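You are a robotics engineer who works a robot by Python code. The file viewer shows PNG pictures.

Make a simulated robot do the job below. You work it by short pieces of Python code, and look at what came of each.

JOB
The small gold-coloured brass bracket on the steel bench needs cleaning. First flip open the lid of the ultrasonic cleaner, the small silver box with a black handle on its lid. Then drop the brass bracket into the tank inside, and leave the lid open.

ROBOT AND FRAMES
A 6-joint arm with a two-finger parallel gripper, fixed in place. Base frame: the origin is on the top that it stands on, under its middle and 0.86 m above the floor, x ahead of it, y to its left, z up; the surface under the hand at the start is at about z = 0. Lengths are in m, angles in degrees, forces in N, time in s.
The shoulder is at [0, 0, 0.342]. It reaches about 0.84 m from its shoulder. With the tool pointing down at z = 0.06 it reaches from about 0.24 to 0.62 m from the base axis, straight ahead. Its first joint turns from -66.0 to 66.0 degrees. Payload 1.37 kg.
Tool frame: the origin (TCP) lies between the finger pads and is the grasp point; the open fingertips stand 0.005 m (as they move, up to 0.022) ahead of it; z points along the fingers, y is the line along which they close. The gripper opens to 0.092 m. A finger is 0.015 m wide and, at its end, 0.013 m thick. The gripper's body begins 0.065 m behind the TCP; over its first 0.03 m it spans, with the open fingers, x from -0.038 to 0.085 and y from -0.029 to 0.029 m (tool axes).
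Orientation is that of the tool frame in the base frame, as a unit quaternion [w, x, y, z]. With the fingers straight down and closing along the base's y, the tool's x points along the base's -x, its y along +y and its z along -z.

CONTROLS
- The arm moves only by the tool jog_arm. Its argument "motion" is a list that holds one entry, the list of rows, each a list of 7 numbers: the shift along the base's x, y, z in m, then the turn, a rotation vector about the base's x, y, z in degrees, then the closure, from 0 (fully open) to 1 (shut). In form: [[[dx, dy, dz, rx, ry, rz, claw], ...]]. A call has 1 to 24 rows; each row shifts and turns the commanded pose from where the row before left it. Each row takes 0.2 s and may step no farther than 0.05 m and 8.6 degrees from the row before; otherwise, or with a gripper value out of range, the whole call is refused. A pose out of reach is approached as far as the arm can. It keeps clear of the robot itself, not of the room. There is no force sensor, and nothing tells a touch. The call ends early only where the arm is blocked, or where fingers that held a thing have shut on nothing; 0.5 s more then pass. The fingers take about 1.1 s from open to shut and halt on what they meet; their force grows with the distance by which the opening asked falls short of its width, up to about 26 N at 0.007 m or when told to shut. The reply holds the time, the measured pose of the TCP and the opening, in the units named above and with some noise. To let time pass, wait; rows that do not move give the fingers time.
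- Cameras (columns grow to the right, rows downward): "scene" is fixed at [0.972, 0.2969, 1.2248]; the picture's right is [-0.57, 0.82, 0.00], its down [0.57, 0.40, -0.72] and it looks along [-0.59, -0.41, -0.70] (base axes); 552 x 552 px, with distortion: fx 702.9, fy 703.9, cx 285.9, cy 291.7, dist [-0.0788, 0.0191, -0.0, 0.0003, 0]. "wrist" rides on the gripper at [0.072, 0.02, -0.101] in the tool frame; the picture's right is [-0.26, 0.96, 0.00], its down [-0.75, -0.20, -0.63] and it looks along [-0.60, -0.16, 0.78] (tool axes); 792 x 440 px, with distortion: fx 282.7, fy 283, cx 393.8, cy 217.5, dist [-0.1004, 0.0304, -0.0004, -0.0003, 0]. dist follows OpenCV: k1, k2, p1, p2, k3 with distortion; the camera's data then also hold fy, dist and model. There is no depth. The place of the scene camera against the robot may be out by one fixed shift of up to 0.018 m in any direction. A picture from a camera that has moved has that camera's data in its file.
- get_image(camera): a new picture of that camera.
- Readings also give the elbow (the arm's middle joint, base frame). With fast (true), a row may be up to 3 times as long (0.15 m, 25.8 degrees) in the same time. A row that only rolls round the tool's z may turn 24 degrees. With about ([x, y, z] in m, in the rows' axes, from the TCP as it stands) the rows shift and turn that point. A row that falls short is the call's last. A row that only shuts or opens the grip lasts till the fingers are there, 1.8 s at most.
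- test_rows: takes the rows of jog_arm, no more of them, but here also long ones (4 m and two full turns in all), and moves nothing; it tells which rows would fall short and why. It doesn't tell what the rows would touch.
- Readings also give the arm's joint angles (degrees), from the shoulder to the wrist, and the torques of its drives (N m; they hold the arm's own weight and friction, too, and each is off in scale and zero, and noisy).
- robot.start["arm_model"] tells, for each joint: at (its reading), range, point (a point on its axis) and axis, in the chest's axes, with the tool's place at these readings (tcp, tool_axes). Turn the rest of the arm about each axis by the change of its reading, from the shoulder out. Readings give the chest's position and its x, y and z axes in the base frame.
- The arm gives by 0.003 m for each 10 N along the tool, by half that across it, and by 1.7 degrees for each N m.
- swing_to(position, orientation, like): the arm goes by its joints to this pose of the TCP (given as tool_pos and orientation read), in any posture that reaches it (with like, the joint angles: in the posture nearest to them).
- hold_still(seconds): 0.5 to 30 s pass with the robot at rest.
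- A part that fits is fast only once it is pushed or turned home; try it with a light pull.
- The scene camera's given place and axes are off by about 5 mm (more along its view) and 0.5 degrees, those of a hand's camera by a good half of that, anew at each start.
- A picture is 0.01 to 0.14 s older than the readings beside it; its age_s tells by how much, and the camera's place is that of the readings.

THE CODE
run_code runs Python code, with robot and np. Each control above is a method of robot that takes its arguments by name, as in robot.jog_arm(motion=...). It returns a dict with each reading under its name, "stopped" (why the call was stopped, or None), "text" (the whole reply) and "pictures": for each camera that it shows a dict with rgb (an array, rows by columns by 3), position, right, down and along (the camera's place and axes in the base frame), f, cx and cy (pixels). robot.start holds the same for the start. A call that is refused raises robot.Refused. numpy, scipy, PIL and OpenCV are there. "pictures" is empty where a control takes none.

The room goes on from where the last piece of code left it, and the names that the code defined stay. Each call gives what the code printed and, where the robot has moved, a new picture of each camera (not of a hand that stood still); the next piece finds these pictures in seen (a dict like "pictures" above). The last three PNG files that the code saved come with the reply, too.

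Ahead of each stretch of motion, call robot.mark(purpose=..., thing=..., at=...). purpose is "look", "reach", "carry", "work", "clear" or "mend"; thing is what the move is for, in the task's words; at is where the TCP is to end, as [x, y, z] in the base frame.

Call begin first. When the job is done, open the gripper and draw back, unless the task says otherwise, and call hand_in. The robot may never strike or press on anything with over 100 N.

Request:
begin()

```text
The code runs in /workdir/runs/start0.
t: 0.0
tool_pos: [0.1866, -0.2357, 0.5884]
orientation: [0.001, 0.0, 1.0, -0.001]
grip_width: 0.092
joint angles: [51.6, -0.2, 0.0, 79.5, 0.0, 100.5, -51.5]
joint torques: [0.34, -5.32, -0.13, -4.31, 0.0, 0.01, -0.03]
elbow: [0.0183, -0.0226, 0.7026]
chest position: [-0.0006, 0.0006, 0.3423]
chest axes: [[1.0, 0.0, 0.0], [0.0, 1.0, 0.0], [0.0, 0.0, 1.0]]
at 0 s; pictures: scene, wrist
```

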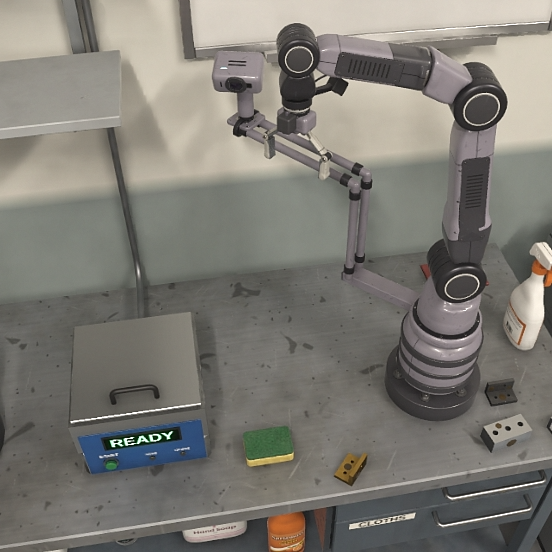

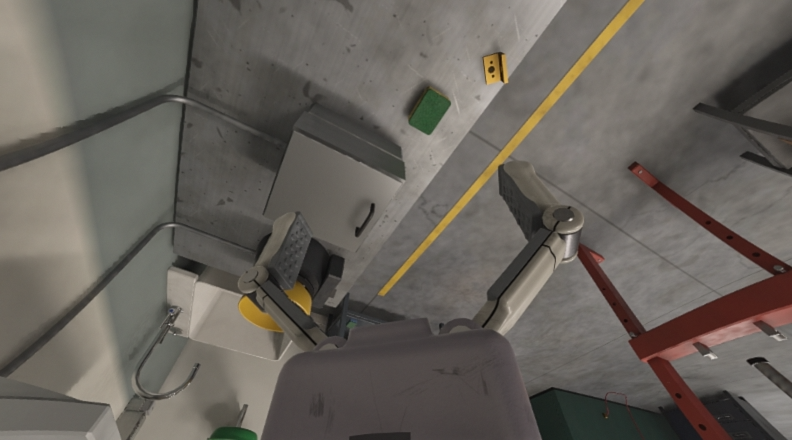

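```python
import cv2, json
from PIL import Image
s=robot.start
for k,v in s.items():
    if k!='pictures': print(k,v)
for c,p in s['pictures'].items():
    print(c,{k:v for k,v in p.items() if k!='rgb'})
def crop(p,box,sc,name):
    im=Image.fromarray(p['rgb']).crop(box); im=im.resize((im.width*sc,im.height*sc),Image.BICUBIC); im.save(name)
S0=s['pictures']['scene'];W0=s['pictures']['wrist']
crop(S0,(50,295,230,485),5,'a.png')
crop(W0,(250,90,430,270),5,'b.png')
crop(S0,(320,435,385,500),12,'c.png')
```

```text
stopped None
text t: 0.0
tool_pos: [0.1866, -0.2357, 0.5884]
orientation: [0.001, 0.0, 1.0, -0.001]
grip_width: 0.092
joint angles: [51.6, -0.2, 0.0, 79.5, 0.0, 100.5, -51.5]
joint torques: [0.34, -5.32, -0.13, -4.31, 0.0, 0.01, -0.03]
elbow: [0.0183, -0.0226, 0.7026]
chest position: [-0.0006, 0.0006, 0.3423]
chest axes: [[1.0, 0.0, 0.0], [0.0, 1.0, 0.0], [0.0, 0.0, 1.0]]
t 0.0
tool_pos [0.1866, -0.2357, 0.5884]
orientation [0.001, 0.0, 1.0, -0.001]
grip_width 0.092
joint angles [51.6, -0.2, 0.0, 79.5, 0.0, 100.5, -51.5]
joint torques [0.34, -5.32, -0.13, -4.31, 0.0, 0.01, -0.03]
elbow [0.0183, -0.0226, 0.7026]
chest position [-0.0006, 0.0006, 0.3423]
chest axes [[1.0, 0.0, 0.0], [0.0, 1.0, 0.0], [0.0, 0.0, 1.0]]
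arm_model {'at': [51.56, -0.2, 0.0, 79.51, 0.01, 100.54, -51.52], 'range': [[-64.0, 64.0], [-84.0, 118.0], [0.0, 0.0], [2.0, 147.0], [-164.0, 164.0], [-115.0, 115.0], [-172.0, 172.0]], 'point': [[0.0, 0.0, -0.122], [0.0, 0.0, 0.0], [-0.0002, 0.0003, 0.1075], [0.0182, -0.0229, 0.3585], [0.0697, -0.0878, 0.4052], [0.1867, -0.2352, 0.4407], [0.1868, -0.2353, 0.3727]], 'axis': [[0.0, 0.0, -1.0], [0.7832, 0.6217, 0.0], [0.0, 0.0, 0.0], [0.7832, 0.6217, 0.0], [0.6109, -0.7696, 0.1856], [0.7832, 0.6218, 0.0003], [0.0019, -0.002, -1.0]], 'slides': [False, False, False, False, False, False, False], 'tcp': [0.187, -0.2356, 0.2467], 'tool_axes': [[-1.0, 0.0006, -0.0019], [0.0006, 1.0, -0.002], [0.0019, -0.002, -1.0]]}
scene {'position': array([0.972 , 0.2969, 1.2248]), 'right': array([-0.5667,  0.8239,  0.    ]), 'down': array([ 0.575 ,  0.3955, -0.7162]), 'along': array([-0.5901, -0.4059, -0.6979]), 'f': 702.9, 'cx': 285.9, 'cy': 291.7, 'fy': 703.9, 'dist': array([-0.0788,  0.0191, -0.    ,  0.0003,  0.    ]), 'model': 'radial', 'age_s': 0.032}
wrist {'position': array([ 0.1134, -0.2164,  0.689 ]), 'right': array([ 0.2628,  0.9649, -0.0018]), 'down': array([ 0.7521, -0.2036,  0.6267]), 'along': array([ 0.6044, -0.166 , -0.7792]), 'f': 282.7, 'cx': 393.8, 'cy': 217.5, 'fy': 283.0, 'dist': array([-0.1004,  0.0304, -0.0004, -0.0003,  0.    ]), 'model': 'radial', 'age_s': 0.039}
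at 0 s; pictures: a.png, b.png, c.png
```

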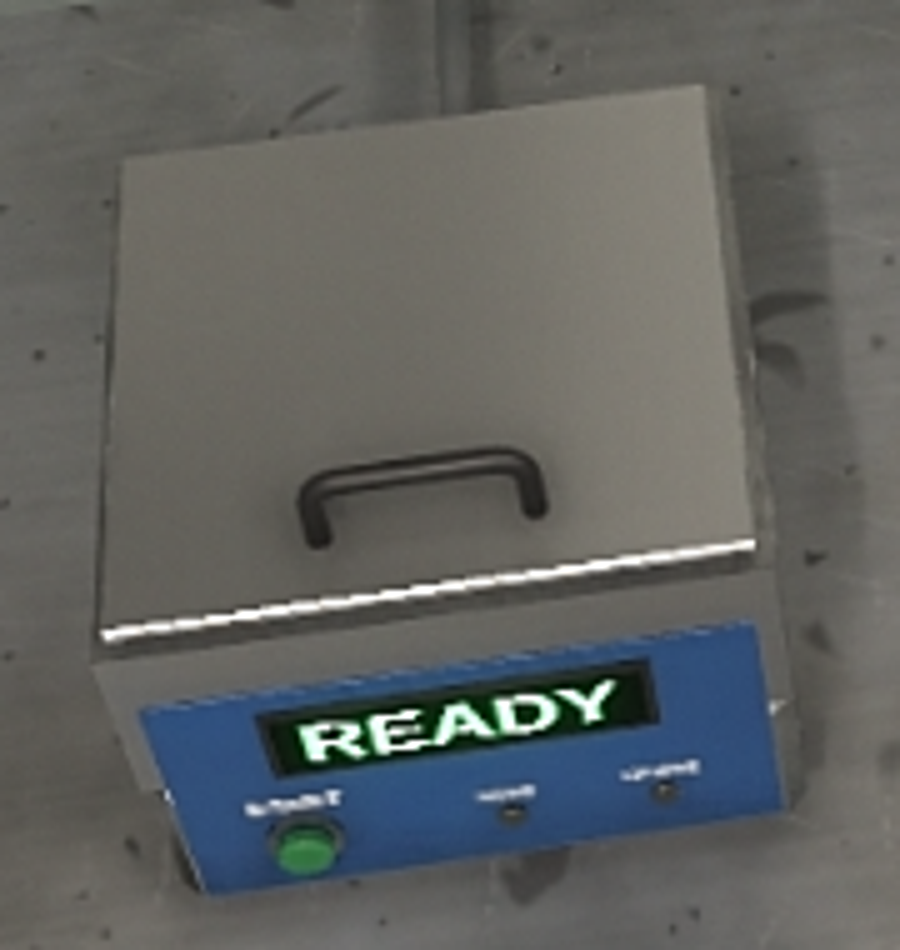

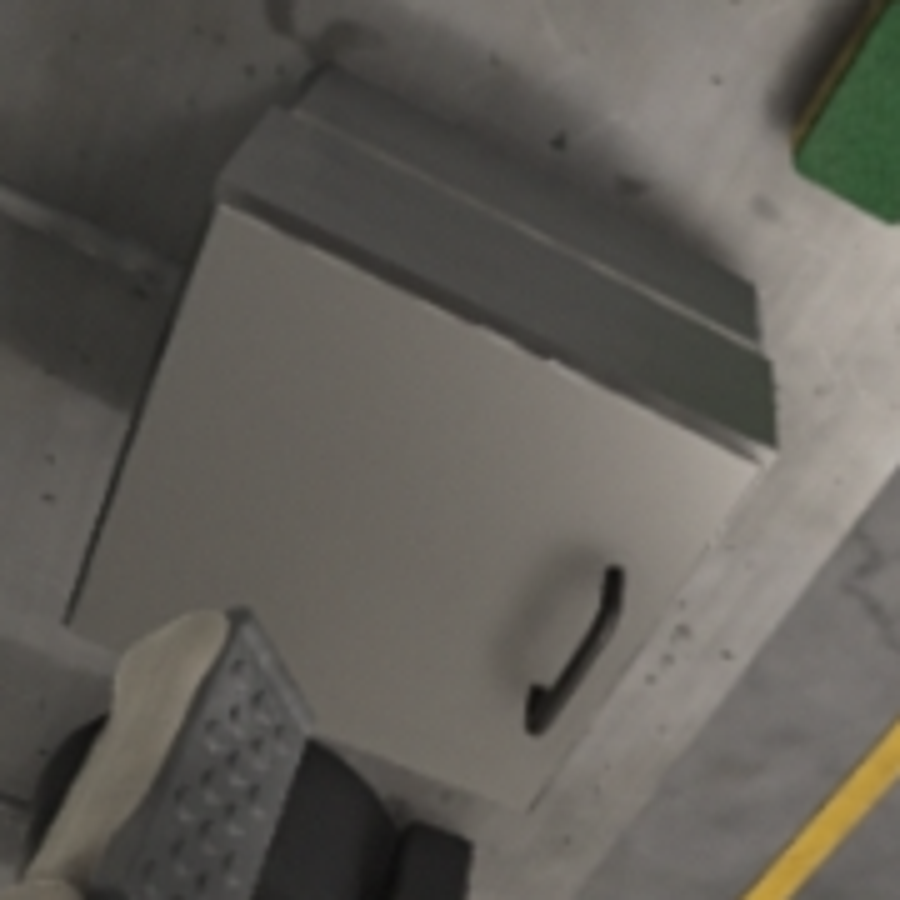

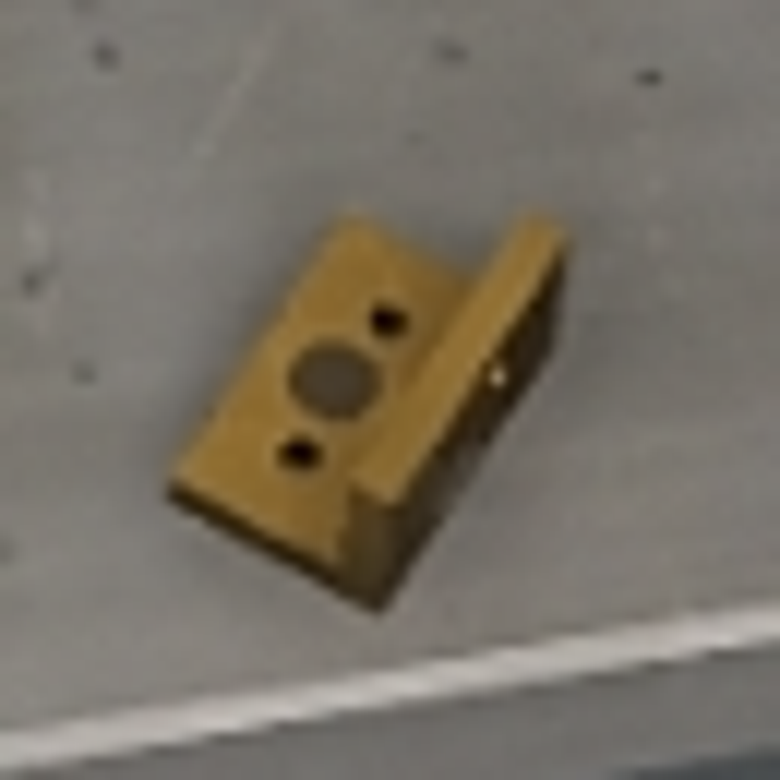

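```python
np.set_printoptions(precision=4,suppress=True)
def KK(p): return np.array([[p['f'],0,p['cx']],[0,p['fy'],p['cy']],[0,0,1.]])
def ray(p,uv):
    n=cv2.undistortPointsIter(np.array([[uv]],float),KK(p),np.array(p['dist']),None,None,(3,100,1e-9))[0,0]
    d=p['right']*n[0]+p['down']*n[1]+p['along']; return np.array(p['position']),d/np.linalg.norm(d)
def proj(p,X):
    X=np.atleast_2d(X)-p['position']; Y=np.c_[X@p['right'],X@p['down'],X@p['along']]
    return cv2.projectPoints(Y,np.zeros(3),np.zeros(3),KK(p),np.array(p['dist']))[0][:,0]
def tri(*obs):
    A=np.zeros((3,3));b=np.zeros(3);R=[]
    for p,uv in obs:
        o,d=ray(p,uv);M=np.eye(3)-np.outer(d,d);A+=M;b+=M@o;R.append((o,M))
    X=np.linalg.solve(A,b);return X,[round(float(np.linalg.norm(M@(X-o))),4) for o,M in R]
def onz(p,uv,z):
    o,d=ray(p,uv);return o+d*(z-o[2])/d[2]
def uc(box,sc,u,v): return (box[0]+(u+.5)/sc-.5,box[1]+(v+.5)/sc-.5)
a=lambda u,v:uc((50,295),5,u,v); b=lambda u,v:uc((250,90),5,u,v)
pts={'backR':(a(704,86),b(224,204)),'backL':(a(123,160),b(68,624)),'frontR':(a(754,542),b(760,464)),'frontL':(a(103,635),b(527,810)),'footR':(a(537,512),b(613,574)),'footL':(a(319,541),b(537,694)),'topR':(a(515,458),b(612,612)),'topL':(a(318,485),b(537,725)),'baseFR':(a(790,808),b(755,287))}
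P={}
for k,(u,v) in pts.items():
    P[k],e=tri((S0,u),(W0,v));print(k,P[k],e)
crop(W0,(470,40,525,95),14,'a.png')
crop(S0,(0,0,552,552),2,'b.png')
crop(W0,(0,0,792,440),2,'c.png')
```

```text
backR [ 0.253  -0.4425  0.1852] [0.0052, 0.0052]
backL [ 0.4172 -0.6123  0.1813] [0.0033, 0.0033]
frontR [ 0.4191 -0.2798  0.1793] [0.0047, 0.0047]
frontL [ 0.5864 -0.4454  0.1815] [0.0041, 0.0041]
footR [ 0.4552 -0.3551  0.1817] [0.006, 0.006]
footL [ 0.5116 -0.4113  0.1832] [0.0057, 0.0057]
topR [ 0.4558 -0.3564  0.2111] [0.0028, 0.0028]
topL [ 0.5066 -0.4076  0.2128] [0.0041, 0.0041]
baseFR [ 0.4207 -0.2794  0.0028] [0.0045, 0.0045]
at 0 s; pictures: a.png, b.png, c.png
```

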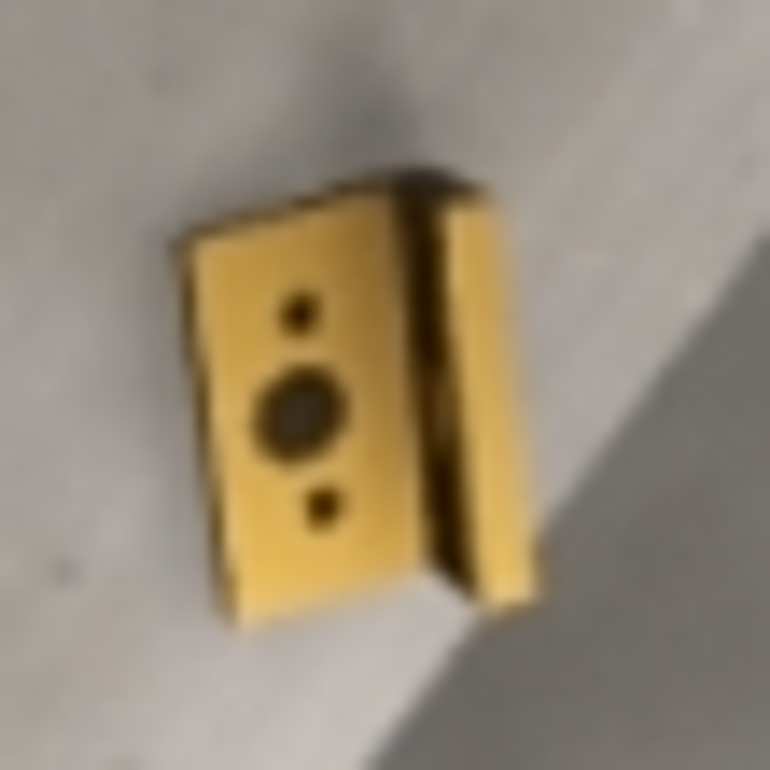

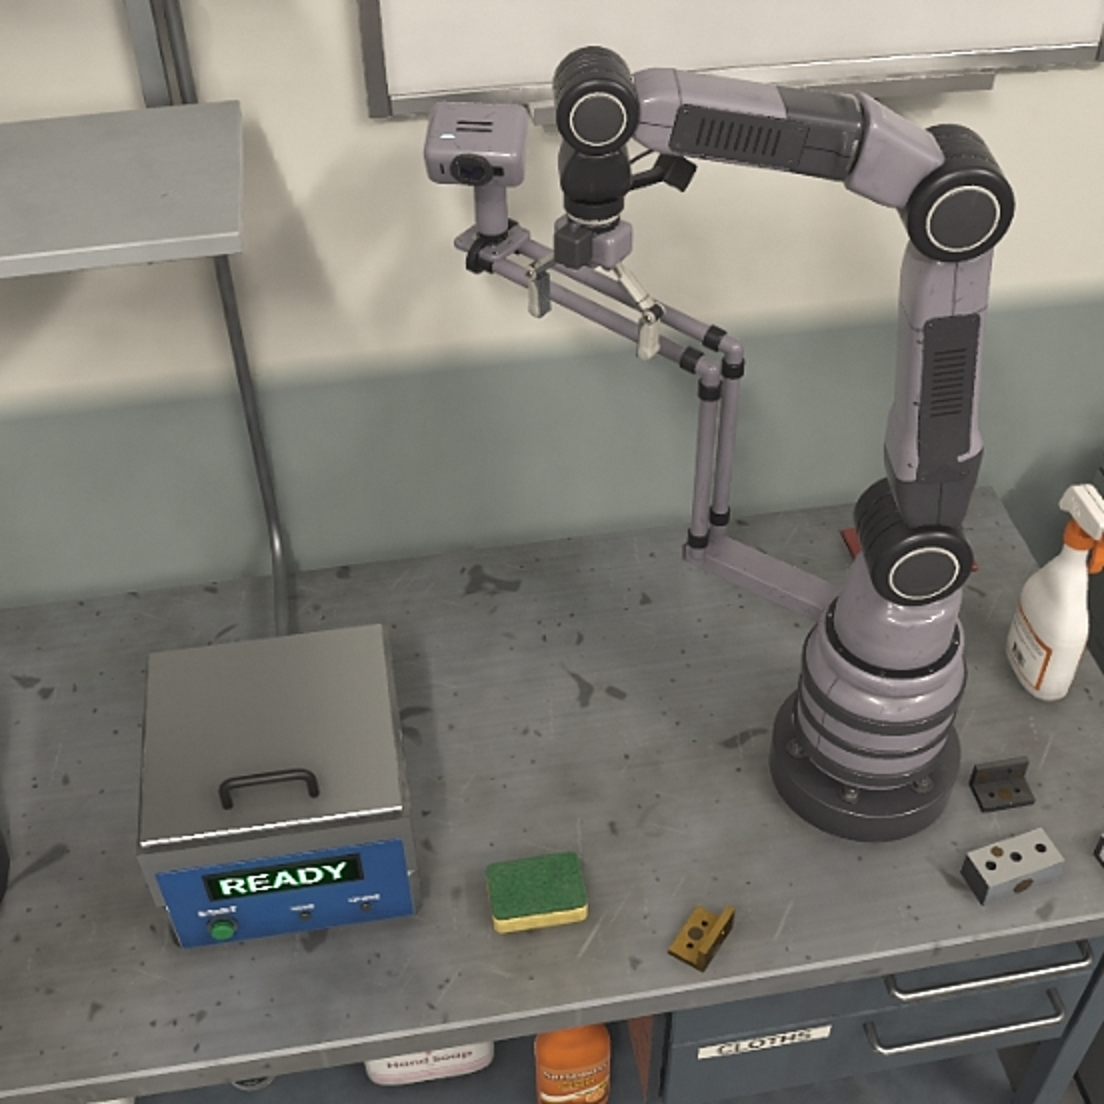

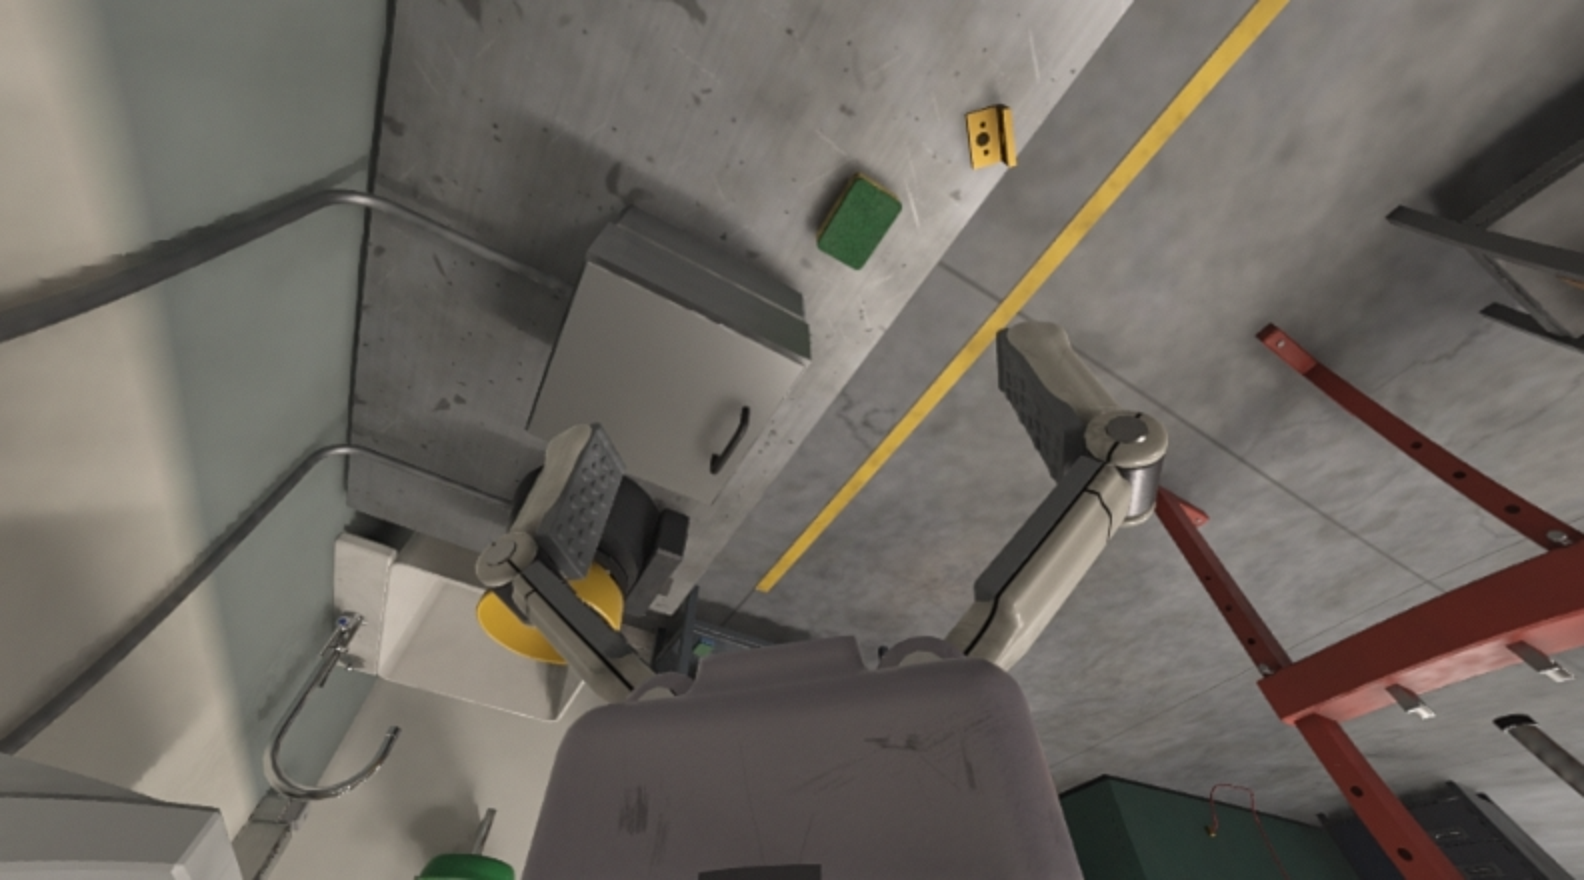

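```python
U=np.array([1,-1,0])/2**.5;N=np.array([1,1,0])/2**.5;Z=np.array([0,0,1.])
B=np.array([U,N,Z])
def L(X): return B@X
def G(u,n,z): return u*U+n*N+z*Z
def onn(p,uv,n):
    o,d=ray(p,uv);return o+d*(n-o@N)/(d@N)
for k in P: print(k,L(P[k]))
print('back edge',L(onz(S0,(2,304),0)),L(onz(S0,(300,268),0)),L(onz(W0,(190,50),0)),L(onz(W0,(177,200),0)))
print('front edge',L(onz(S0,(100,529),0)),L(onz(S0,(500,465),0)),L(onz(W0,(566,2),0)),L(onz(W0,(450,157),0)))
for n in(-.5,-.47,-.44,-.41):
    X=onn(S0,(120,50.5),n);print(n,'shelf back',L(X),'front',L(onz(S0,(119.5,116),X[2])),L(onz(S0,(1,128),X[2])))
print('pipe bend',L(tri((S0,(139,272)),(W0,(172,98)))[0]))
c=lambda u,v:uc((320,435),12,u,v); d=lambda u,v:uc((470,40),14,u,v)
bp={'hole':(c(335,380),d(298,414)),'h1':(c(387,320),d(298,314)),'h2':(c(299,452),d(322,506)),'c1':(c(350,210),d(192,243)),'c2':(c(168,480),d(236,628)),'t1':(c(570,232),d(495,200)),'t2':(c(390,502),d(538,597)),'t3':(c(352,480),d(482,610))}
for k,(u,v) in bp.items(): print(k,*tri((S0,u),(W0,v)))
print(robot.test_rows.__doc__, robot.jog_arm.__doc__)
```

```text
backR [ 0.4917 -0.134   0.1852]
backL [ 0.728  -0.1379  0.1813]
frontR [0.4942 0.0985 0.1793]
frontL [0.7296 0.0997 0.1815]
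footR [0.5729 0.0708 0.1817]
footL [0.6526 0.0709 0.1832]
topR [0.5743 0.0703 0.2111]
topL [0.6465 0.07   0.2128]
baseFR [0.4951 0.0999 0.0028]
back edge [ 0.9503 -0.424   0.    ] [ 0.197  -0.4184  0.    ] [ 0.526  -0.4293  0.    ] [ 0.993  -0.4244  0.    ]
front edge [0.7074 0.2239 0.    ] [-0.084   0.2302  0.    ] [0.0539 0.2264 0.    ] [0.4588 0.2288 0.    ]
-0.5 shelf back [ 0.5638 -0.5     0.5885] front [ 0.5669 -0.2349  0.5885] [ 0.7727 -0.2366  0.5885]
-0.47 shelf back [ 0.5619 -0.47    0.6022] front [ 0.565  -0.2106  0.6022] [ 0.7664 -0.2123  0.6022]
-0.44 shelf back [ 0.5601 -0.44    0.6158] front [ 0.563  -0.1863  0.6158] [ 0.76   -0.1879  0.6158]
-0.41 shelf back [ 0.5582 -0.41    0.6295] front [ 0.5611 -0.162   0.6295] [ 0.7537 -0.1636  0.6295]
pipe bend [ 0.6065 -0.4104  0.0714]
hole [ 0.2857 -0.0349  0.0068] [0.0067, 0.0067]
h1 [ 0.2708 -0.0337  0.0065] [0.0067, 0.0067]
h2 [ 0.3007 -0.0325  0.0072] [0.0065, 0.0065]
c1 [ 0.2563 -0.0495  0.0075] [0.0065, 0.0065]
c2 [ 0.3168 -0.0477  0.0066] [0.0064, 0.0064]
t1 [ 0.2553 -0.0101  0.0334] [0.0068, 0.0068]
t2 [ 0.3152 -0.0077  0.0346] [0.0057, 0.0057]
t3 [ 0.3151 -0.0156  0.0337] [0.0064, 0.0064]
None None
at 0 s; pictures: none, as the robot has not moved
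```

```python
from scipy.spatial.transform import Rotation as Rot, Slerp
from scipy.optimize import least_squares
def q2R(q): return Rot.from_quat([q[1],q[2],q[3],q[0]]).as_matrix()
R0=q2R(s['orientation']);p0=np.array(s['tool_pos'])
def tool_plane(p,R,t,uv,ax,val):
    o,d=ray(p,uv);o=R.T@(o-t);d=R.T@d;return o+d*(val-o[ax])/d[ax]
crop(W0,(480,145,600,290),7,'a.png');crop(W0,(225,200,345,345),7,'b.png');crop(S0,(195,15,365,195),6,'c.png')
for uv in[(499,166),(499,192),(529,243),(543,225)]: print('R pad',tool_plane(W0,R0,p0,uv,1,.046))
for uv in[(298,212),(312,236),(292,288),(272,272)]: print('L pad',tool_plane(W0,R0,p0,uv,1,-.046))
for x in(.008,.011,.014):print(tool_plane(W0,R0,p0,(563,216),0,x),tool_plane(W0,R0,p0,(251,277),0,x))
am=s['arm_model'];ch=np.array([0,0,.342])
def fk(q):
    T=np.eye(4);ps=[]
    for i in range(7):
        ax=np.array(am['axis'][i]);pt=np.array(am['point'][i])+ch
        ps.append(T[:3,:3]@pt+T[:3,3])
        if i==2: continue
        R=Rot.from_rotvec(ax*np.radians(q[i]-am['at'][i])).as_matrix();M=np.eye(4);M[:3,:3]=R;M[:3,3]=pt-R@pt;T=T@M
    return T[:3,:3]@(np.array(am['tcp'])+ch)+T[:3,3],T[:3,:3]@np.array(am['tool_axes']).T,ps
def ik(p,R,q0):
    def f(x):
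        q=np.insert(x,2,0);a,b,_=fk(q);return np.r_[(a-p)*5,Rot.from_matrix(b@R.T).as_rotvec()]
    r=least_squares(f,np.delete(q0,2));return np.insert(r.x,2,0),np.linalg.norm(r.fun)
HN,HZ=-.137,.175
def lidframe(th):
    t=np.radians(th);return np.cos(t)*N+np.sin(t)*Z,-np.sin(t)*N+np.cos(t)*Z
def hookpose(th,yaw,pitch,u=.607,r=.207,h=.024,back=0.002):
    er,en=lidframe(th);y=np.radians(yaw);a=np.radians(pitch)
    f=np.sin(y)*U-np.cos(y)*er
    z=np.cos(a)*f-np.sin(a)*en;x=np.sin(a)*f+np.cos(a)*en
    return G(u,HN,HZ)+r*er+h*en-back*z,np.array([x,np.cross(z,x),z]).T
q=np.array(s['joint angles']);ws=[]
for th,y,a_,bk in[(0,20,15,.06),(0,20,15,0),(20,21,8,0),(45,23,0,0),(70,25,-5,0),(90,27,-9,0),(96,27,-10,0)]:
    p,R=hookpose(th,y,a_,back=bk);q,e=ik(p,R,q);ws.append((p,R));print(th,L(p),q.round(1),round(e,4),'wrist',L(fk(q)[2][5]))
def rows_from(ws,p,R,claw):
    out=[]
    for i,(pp,RR) in enumerate(ws):
        out.append([*map(float,pp-p),*map(float,Rot.from_matrix(RR@R.T).as_rotvec(degrees=True)),float(claw[i] if np.ndim(claw) else claw)]);p,R=pp,RR
    return out
print(robot.test_rows(motion=[rows_from(ws,p0,R0,1)])['text'])
```

```text
R pad [0.0096 0.046  0.0002]
R pad [-0.0049  0.046   0.0023]
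R pad [-0.0015  0.046  -0.0335]
R pad [ 0.0147  0.046  -0.0427]
L pad [ 0.007  -0.046   0.0043]
L pad [-0.0086 -0.046   0.004 ]
L pad [-0.0066 -0.046  -0.0298]
L pad [ 0.0073 -0.046  -0.0328]
[ 0.008   0.0562 -0.0339] [ 0.008  -0.0543 -0.0341]
[ 0.011   0.0545 -0.037 ] [ 0.011  -0.0509 -0.0372]
[ 0.014   0.0528 -0.04  ] [ 0.014  -0.0475 -0.0403]
0 [0.5872 0.1245 0.2145] [ 15.1  75.7   0.   49.2 -72.1  89.3 -53.9] 0.0 wrist [0.5231 0.3006 0.2647]
0 [0.607 0.07  0.199] [ 20.6  76.1   0.   51.8 -75.5  84.2 -52.2] 0.0 wrist [0.5429 0.2461 0.2491]
20 [0.607  0.0493 0.2684] [ 23.8  60.9   0.   63.7 -68.7  73.6 -51.2] 0.0 wrist [0.5381 0.2086 0.355 ]
45 [ 0.607  -0.0076  0.3383] [ 32.4  46.3   0.   71.1 -57.   59.2 -57.4] 0.0 wrist [0.5312 0.1187 0.4646]
70 [ 0.607  -0.0888  0.3777] [ 46.4  39.1   0.   70.2 -31.1  47.4 -78.2] 0.0 wrist [ 0.5253 -0.0129  0.5365]
90 [ 0.607 -0.161  0.382] [  59.1   40.5    0.    64.2   -3.3   47.1 -100.3] 0.0 wrist [ 0.52   -0.1306  0.5527]
96 [ 0.607  -0.1825  0.3784] [  62.8   42.6    0.    60.4    4.4   50.2 -106. ] 0.0 wrist [ 0.5203 -0.1668  0.5512]
every row is in reach
at 0 s; pictures: scene, wrist, a.png, b.png, c.png
```

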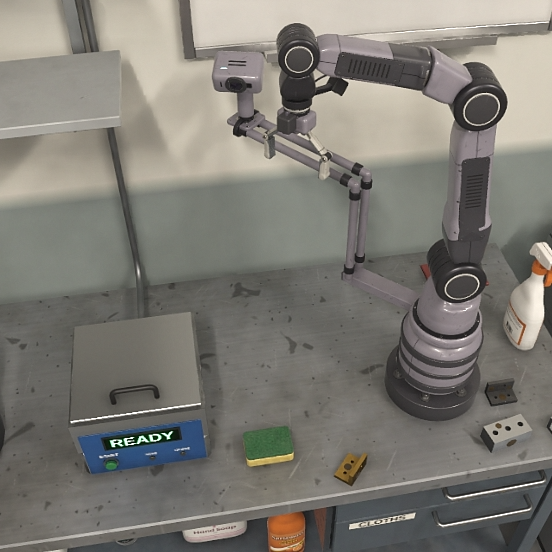

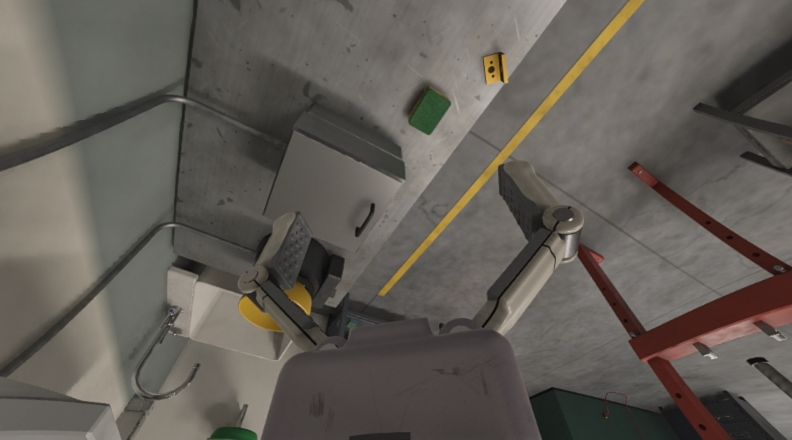

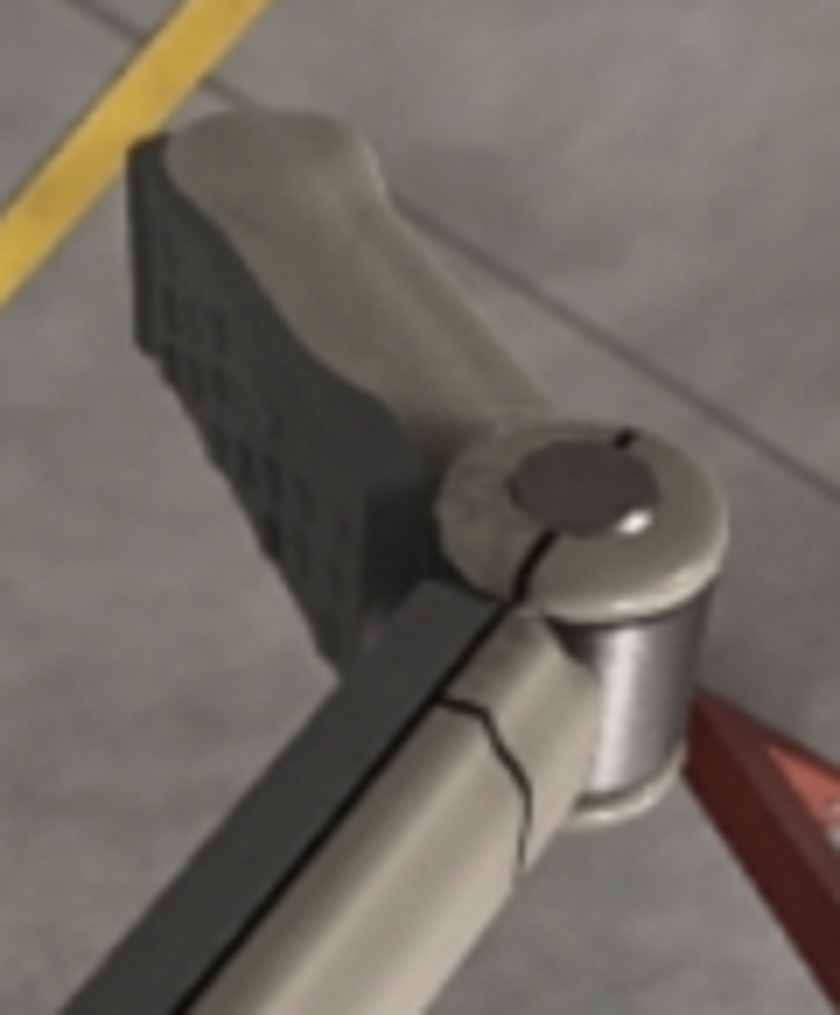

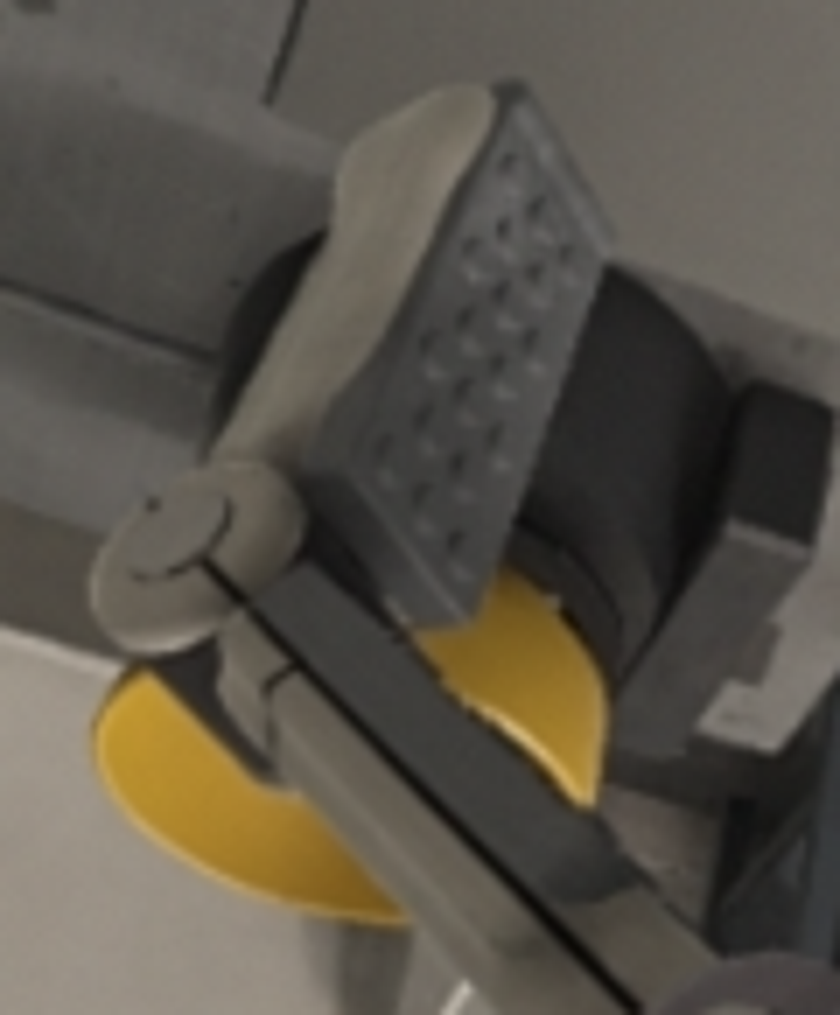

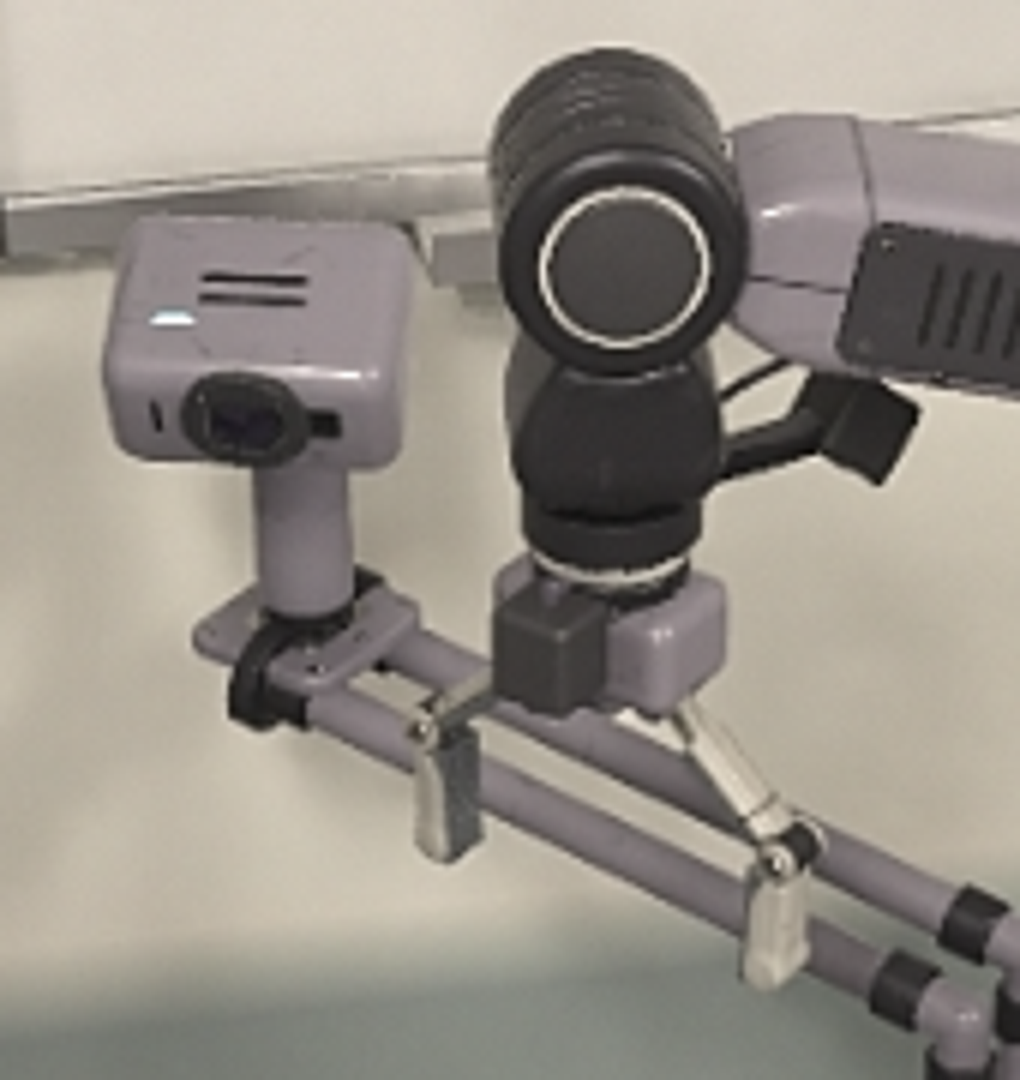

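```python
def barpose(th,yaw,pitch,u=.607,r=.207,h=.037,back=0.004):
    er,en=lidframe(th);y=np.radians(yaw);a=np.radians(pitch)
    f=-np.cos(a)*er-np.sin(a)*en
    z=np.sin(y)*U+np.cos(y)*f;x=-np.cos(y)*U+np.sin(y)*f
    return G(u,HN,HZ)+r*er+h*en-back*z,np.array([x,np.cross(z,x),z]).T
q=np.array(s['joint angles']);ws=[]
for th,y,a_,bk in[(0,20,30,.12),(0,20,12,.05),(0,20,12,0),(20,21,8,0),(45,23,0,0),(70,25,-5,0),(90,26,-11,0),(96,26,-13,0)]:
    p,R=barpose(th,y,a_,back=bk);q,e=ik(p,R,q);ws.append((p,R));print(th,L(p),q.round(1),round(e,4),'wrist',L(fk(q)[2][5]))
print(robot.test_rows(motion=[rows_from(ws,p0,R0,.8)])['text'])
def ease(n):
    t=np.arange(1,n+1)/n;return .5*t+.5*(3*t*t-2*t**3)
def path(p,R,p1,R1,ctrl=(),v=.04,w=6.5,n=None):
    from math import comb
    C=[p,*ctrl,p1];m=len(C)-1
    bz=lambda t:sum(comb(m,i)*t**i*(1-t)**(m-i)*C[i] for i in range(m+1))
    ts=np.linspace(0,1,200);X=np.array([bz(t) for t in ts]);sl=np.r_[0,np.cumsum(np.linalg.norm(np.diff(X,axis=0),axis=1))]
    rv=Rot.from_matrix(R1@R.T).as_rotvec()
    if n is None:n=int(max(2,np.ceil(sl[-1]/v*1.25),np.ceil(np.degrees(np.linalg.norm(rv))/w*1.25)))
    return[(bz(np.interp(e*sl[-1],sl,ts)),Rot.from_rotvec(rv*e).as_matrix()@R) for e in ease(n)]
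pa,Ra=barpose(0,20,30,back=.12)
w1=path(p0,R0,pa,Ra,ctrl=[G(.48,.17,.45)],v=.045,w=7.5)
q=np.array(s['joint angles'])
for p,R in w1:
    q,e=ik(p,R,q);print(L(p),q.round(1))
print(robot.test_rows(motion=[rows_from(w1,p0,R0,.8)])['text'])
```

```text
0 [0.566  0.1677 0.2684] [ 11.9  64.2   0.   55.1 -60.7  84.7  41.7] 0.0 wrist [0.4997 0.3256 0.3595]
0 [0.5899 0.116  0.2218] [ 15.7  75.8   0.   50.2 -75.7  90.5  41.1] 0.0 wrist [0.5236 0.2943 0.2596]
0 [0.607 0.07  0.212] [ 20.3  75.8   0.   52.4 -78.5  86.4  42.4] 0.0 wrist [0.5407 0.2484 0.2498]
20 [0.607  0.0449 0.2806] [ 24.1  59.6   0.   64.3 -69.2  73.8  41.1] 0.0 wrist [0.5375 0.2048 0.3655]
45 [ 0.607  -0.0168  0.3475] [ 33.3  45.4   0.   71.  -56.7  59.   31.1] 0.0 wrist [0.5313 0.1096 0.4738]
70 [ 0.607  -0.101   0.3822] [ 47.9  38.9   0.   69.5 -29.4  47.3   7. ] 0.0 wrist [ 0.5251 -0.0266  0.5415]
90 [ 0.607 -0.174  0.382] [ 60.1  41.4   0.   62.4  -4.   48.4 -15.7] 0.0 wrist [ 0.522  -0.1407  0.5532]
96 [ 0.607  -0.1954  0.377 ] [ 63.5  43.5   0.   59.    2.6  50.8 -21.2] 0.0 wrist [ 0.522  -0.1741  0.5501]
every row is in reach
[ 0.3108 -0.0211  0.579 ] [ 47.6   0.1   0.   81.3  -2.   96.7 -46.6]
[ 0.3267 -0.0036  0.5662] [ 42.6   1.    0.   83.1  -5.1  92.1 -40. ]
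[0.3457 0.0167 0.5503] [ 37.1   2.7   0.   84.9  -9.1  87.2 -32.1]
[0.3673 0.0388 0.5314] [ 31.6   5.4   0.   86.2 -14.2  82.6 -23.2]
[0.3907 0.0617 0.5095] [ 26.6   9.3   0.   86.8 -20.   78.6 -13.7]
[0.4152 0.0844 0.4849] [ 22.2  14.2   0.   86.5 -26.2  75.8  -3.9]
[0.4401 0.1056 0.4578] [ 18.7  20.1   0.   85.1 -32.6  74.2   5.7]
[0.4647 0.1246 0.4288] [ 16.   26.7   0.   82.7 -38.7  73.8  14.5]
[0.4881 0.1403 0.3984] [ 14.1  33.7   0.   79.2 -44.2  74.6  22.3]
[0.5096 0.1524 0.3677] [ 12.9  40.8   0.   74.8 -49.   76.2  28.8]
[0.5286 0.1606 0.338 ] [ 12.2  47.7   0.   69.9 -53.   78.3  33.9]
[0.5444 0.1653 0.3105] [ 11.9  54.1   0.   64.6 -56.2  80.6  37.6]
[0.5569 0.1674 0.2868] [ 11.8  59.7   0.   59.6 -58.8  82.8  40.2]
[0.566  0.1677 0.2684] [ 11.9  64.2   0.   55.1 -60.7  84.7  41.7]
every row is in reach
at 0 s; pictures: scene, wrist
```

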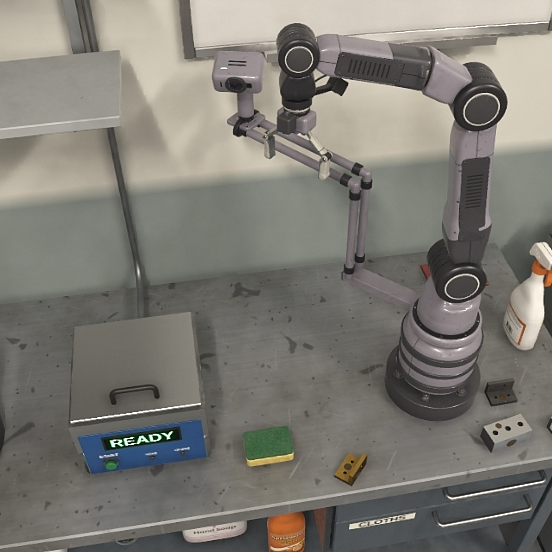

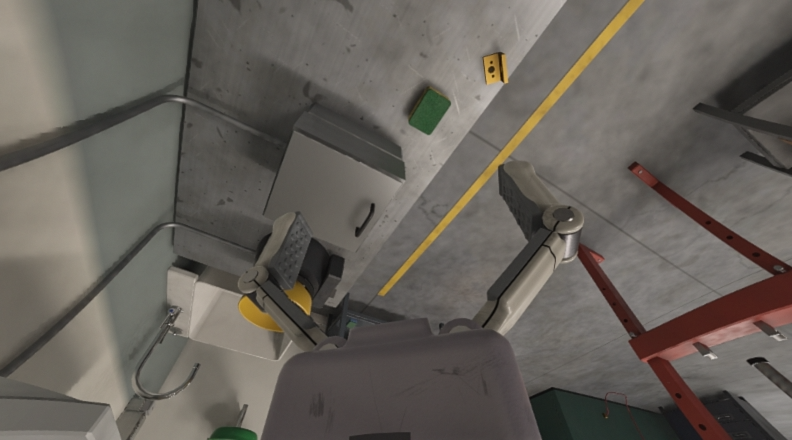

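```python
cur=[p0.copy(),R0.copy()];log=[]
def go(ws,claw):
    r=robot.jog_arm(motion=[rows_from(ws,cur[0],cur[1],claw)])
    cur[0],cur[1]=ws[-1][0].copy(),ws[-1][1].copy();log.append(r)
    print(r['text']);pm=np.array(r['tool_pos']);Rm=q2R(r['orientation'])
    print('stopped',r['stopped'],'L',L(pm),'err',L(pm-cur[0]),Rot.from_matrix(Rm@cur[1].T).as_rotvec(degrees=True))
    return r
robot.mark(purpose='reach',thing='black handle on the lid of the ultrasonic cleaner',at=barpose(0,20,12)[0].tolist())
r=go(w1,np.minimum(.8,np.arange(1,15)*.08))
W1=robot.get_image(camera='wrist')['pictures']['wrist']
crop(W1,(0,0,792,440),2,'a.png')
```

```text
t: 3.3
tool_pos: [0.5199, -0.2819, 0.2691]
orientation: [-0.048, 0.248, 0.82, -0.513]
grip_width: 0.0186
joint angles: [11.9, 64.5, 0.0, 54.8, -60.7, 84.9, 41.9]
joint torques: [0.56, -16.67, -0.15, -3.73, -0.72, 0.24, -0.03]
elbow: [0.3287, -0.0686, 0.4694]
joints allow a turn about the tool's z of: [130.0, -210.0]
chest position: [-0.0006, 0.0006, 0.3423]
chest axes: [[1.0, 0.0, 0.0], [0.0, 1.0, 0.0], [0.0, 0.0, 1.0]]
stopped None L [0.567  0.1683 0.2691] err [0.001  0.0006 0.0007] [-0.1714 -0.2273 -0.115 ]
at 3 s; pictures: scene, wrist, a.png
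```

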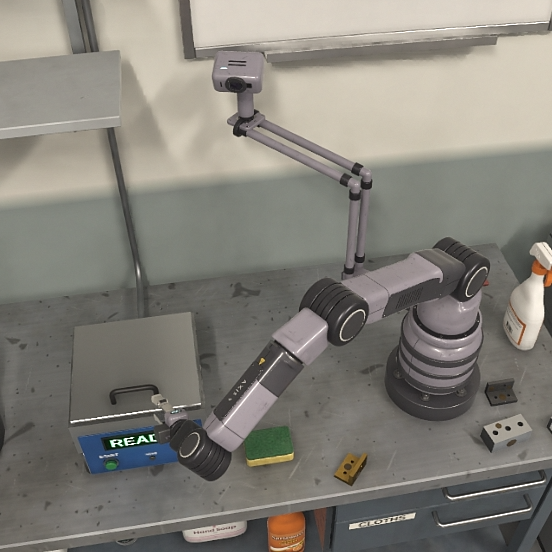

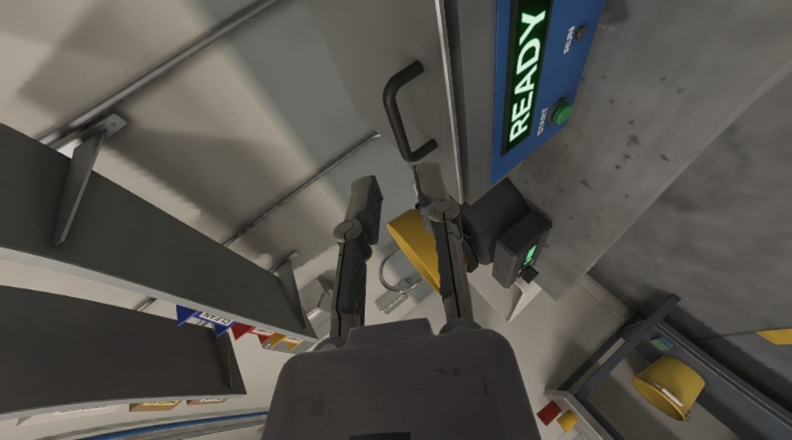

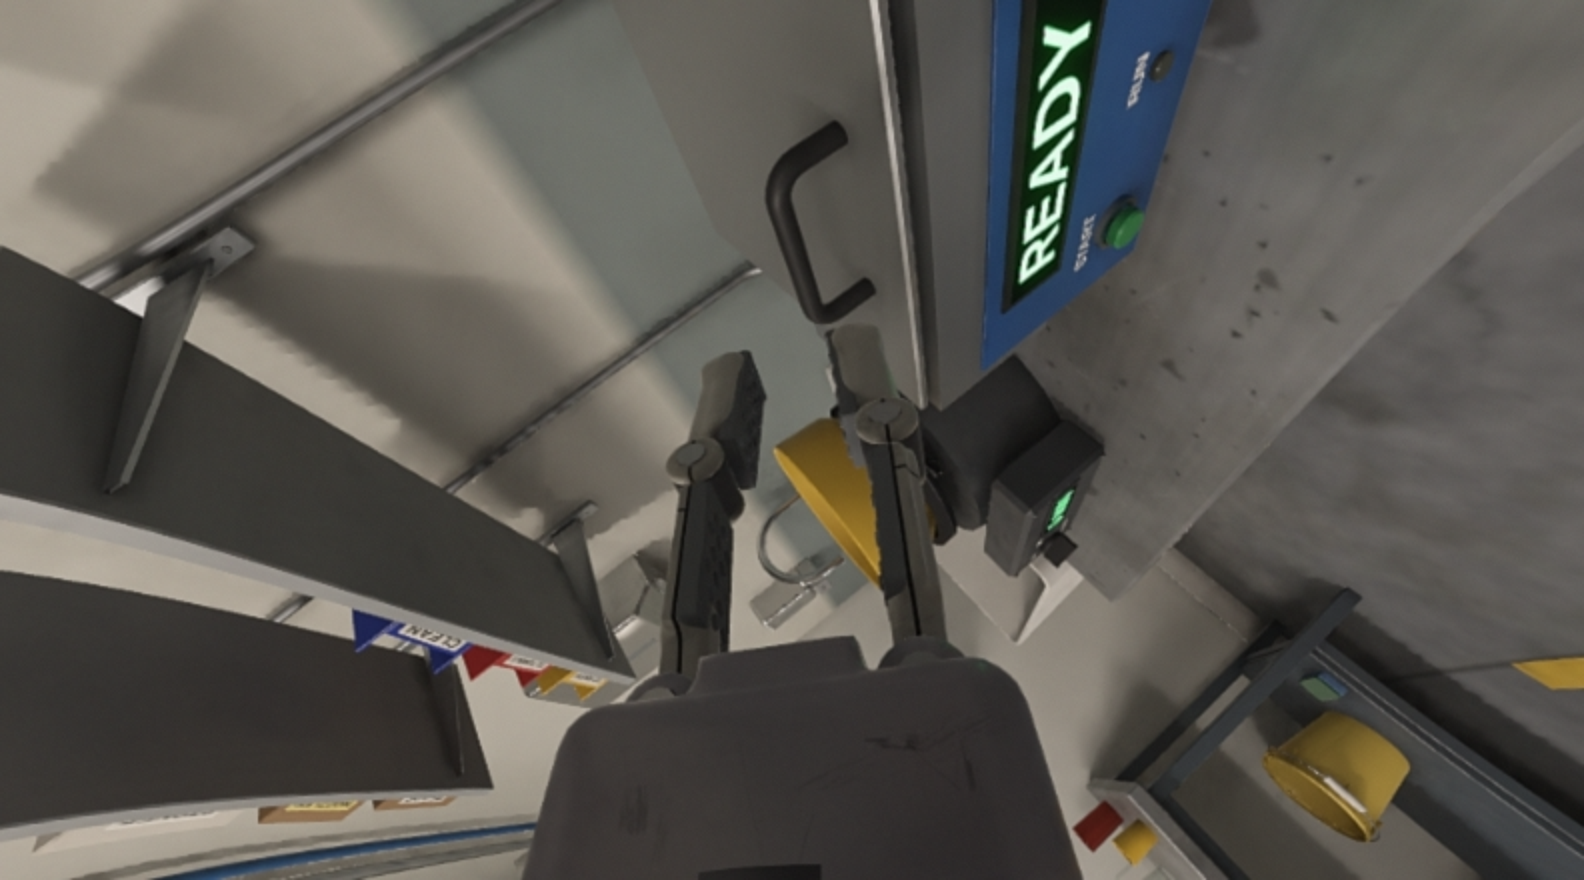

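```python
from PIL import ImageDraw
def overlay(p,box,sc,name,lines):
    im=Image.fromarray(p['rgb']).crop(box); im=im.resize((im.width*sc,im.height*sc),Image.BICUBIC)
    im=im.point(lambda v:int(255*(v/255)**.7));D=ImageDraw.Draw(im)
    for ln in lines:
        ln=np.array(ln);X=np.vstack([np.linspace(ln[i],ln[i+1],12) for i in range(len(ln)-1)])
        Y=X-p['position'];X=X[(Y@p['along'])/np.linalg.norm(Y,axis=1)>.45]
        if len(X)<2: continue
        uv=(proj(p,X)-box[:2]+.5)*sc-.5;D.line([tuple(x) for x in uv],fill=(255,0,0))
    im.save(name)
e=lambda u,v:uc((0,0),2,u,v)
for k,uv in{'footR':e(839,131),'footL':e(868,287),'frontL':e(921,405),'backL':e(716,232)}.items():
    X,er=tri((W0,pts[k][1]),(W1,uv));X2,er2=tri((S0,pts[k][0]),(W1,uv));print(k,L(X),er,L(X2),er2)
for uv in[e(4,494),e(200,556),e(350,606)]:
    print('shelf front lower',[L(onn(W1,uv,n)) for n in(-.15,-.17,-.19)])
print('shelf back',[L(onn(W1,e(4,248),n)) for n in(-.41,-.44)])
hl=[[G(.573,.0705,.182),G(.573,.0705,.212),G(.652,.0705,.212),G(.652,.0705,.182)],[G(.494,.099,.182),G(.729,.099,.182),G(.729,-.136,.182),G(.494,-.136,.182)]]
overlay(W1,(330,30,500,220),6,'a.png',hl)
overlay(W0,(250,90,430,270),6,'b.png',hl)
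```

```text
footR [0.5816 0.0698 0.1781] [0.0002, 0.0002] [0.5686 0.0843 0.1895] [0.0026, 0.0026]
footL [0.6622 0.0701 0.1791] [0.0003, 0.0003] [0.6477 0.0806 0.187 ] [0.0015, 0.0015]
frontL [0.7374 0.0991 0.1777] [0.0009, 0.0009] [0.7262 0.1038 0.1815] [0.0004, 0.0004]
backL [ 0.7398 -0.1399  0.1766] [0.0025, 0.0025] [ 0.7273 -0.1263  0.1846] [0.0045, 0.0045]
shelf front lower [array([ 0.6168, -0.15  ,  0.6201]), array([ 0.6247, -0.17  ,  0.6374]), array([ 0.6325, -0.19  ,  0.6547])]
shelf front lower [array([ 0.7151, -0.15  ,  0.6295]), array([ 0.728 , -0.17  ,  0.6473]), array([ 0.7409, -0.19  ,  0.6651])]
shelf front lower [array([ 0.8447, -0.15  ,  0.6359]), array([ 0.8643, -0.17  ,  0.6541]), array([ 0.8838, -0.19  ,  0.6722])]
shelf back [array([ 0.5794, -0.41  ,  0.627 ]), array([ 0.5848, -0.44  ,  0.6429])]
at 3 s; pictures: a.png, b.png
```

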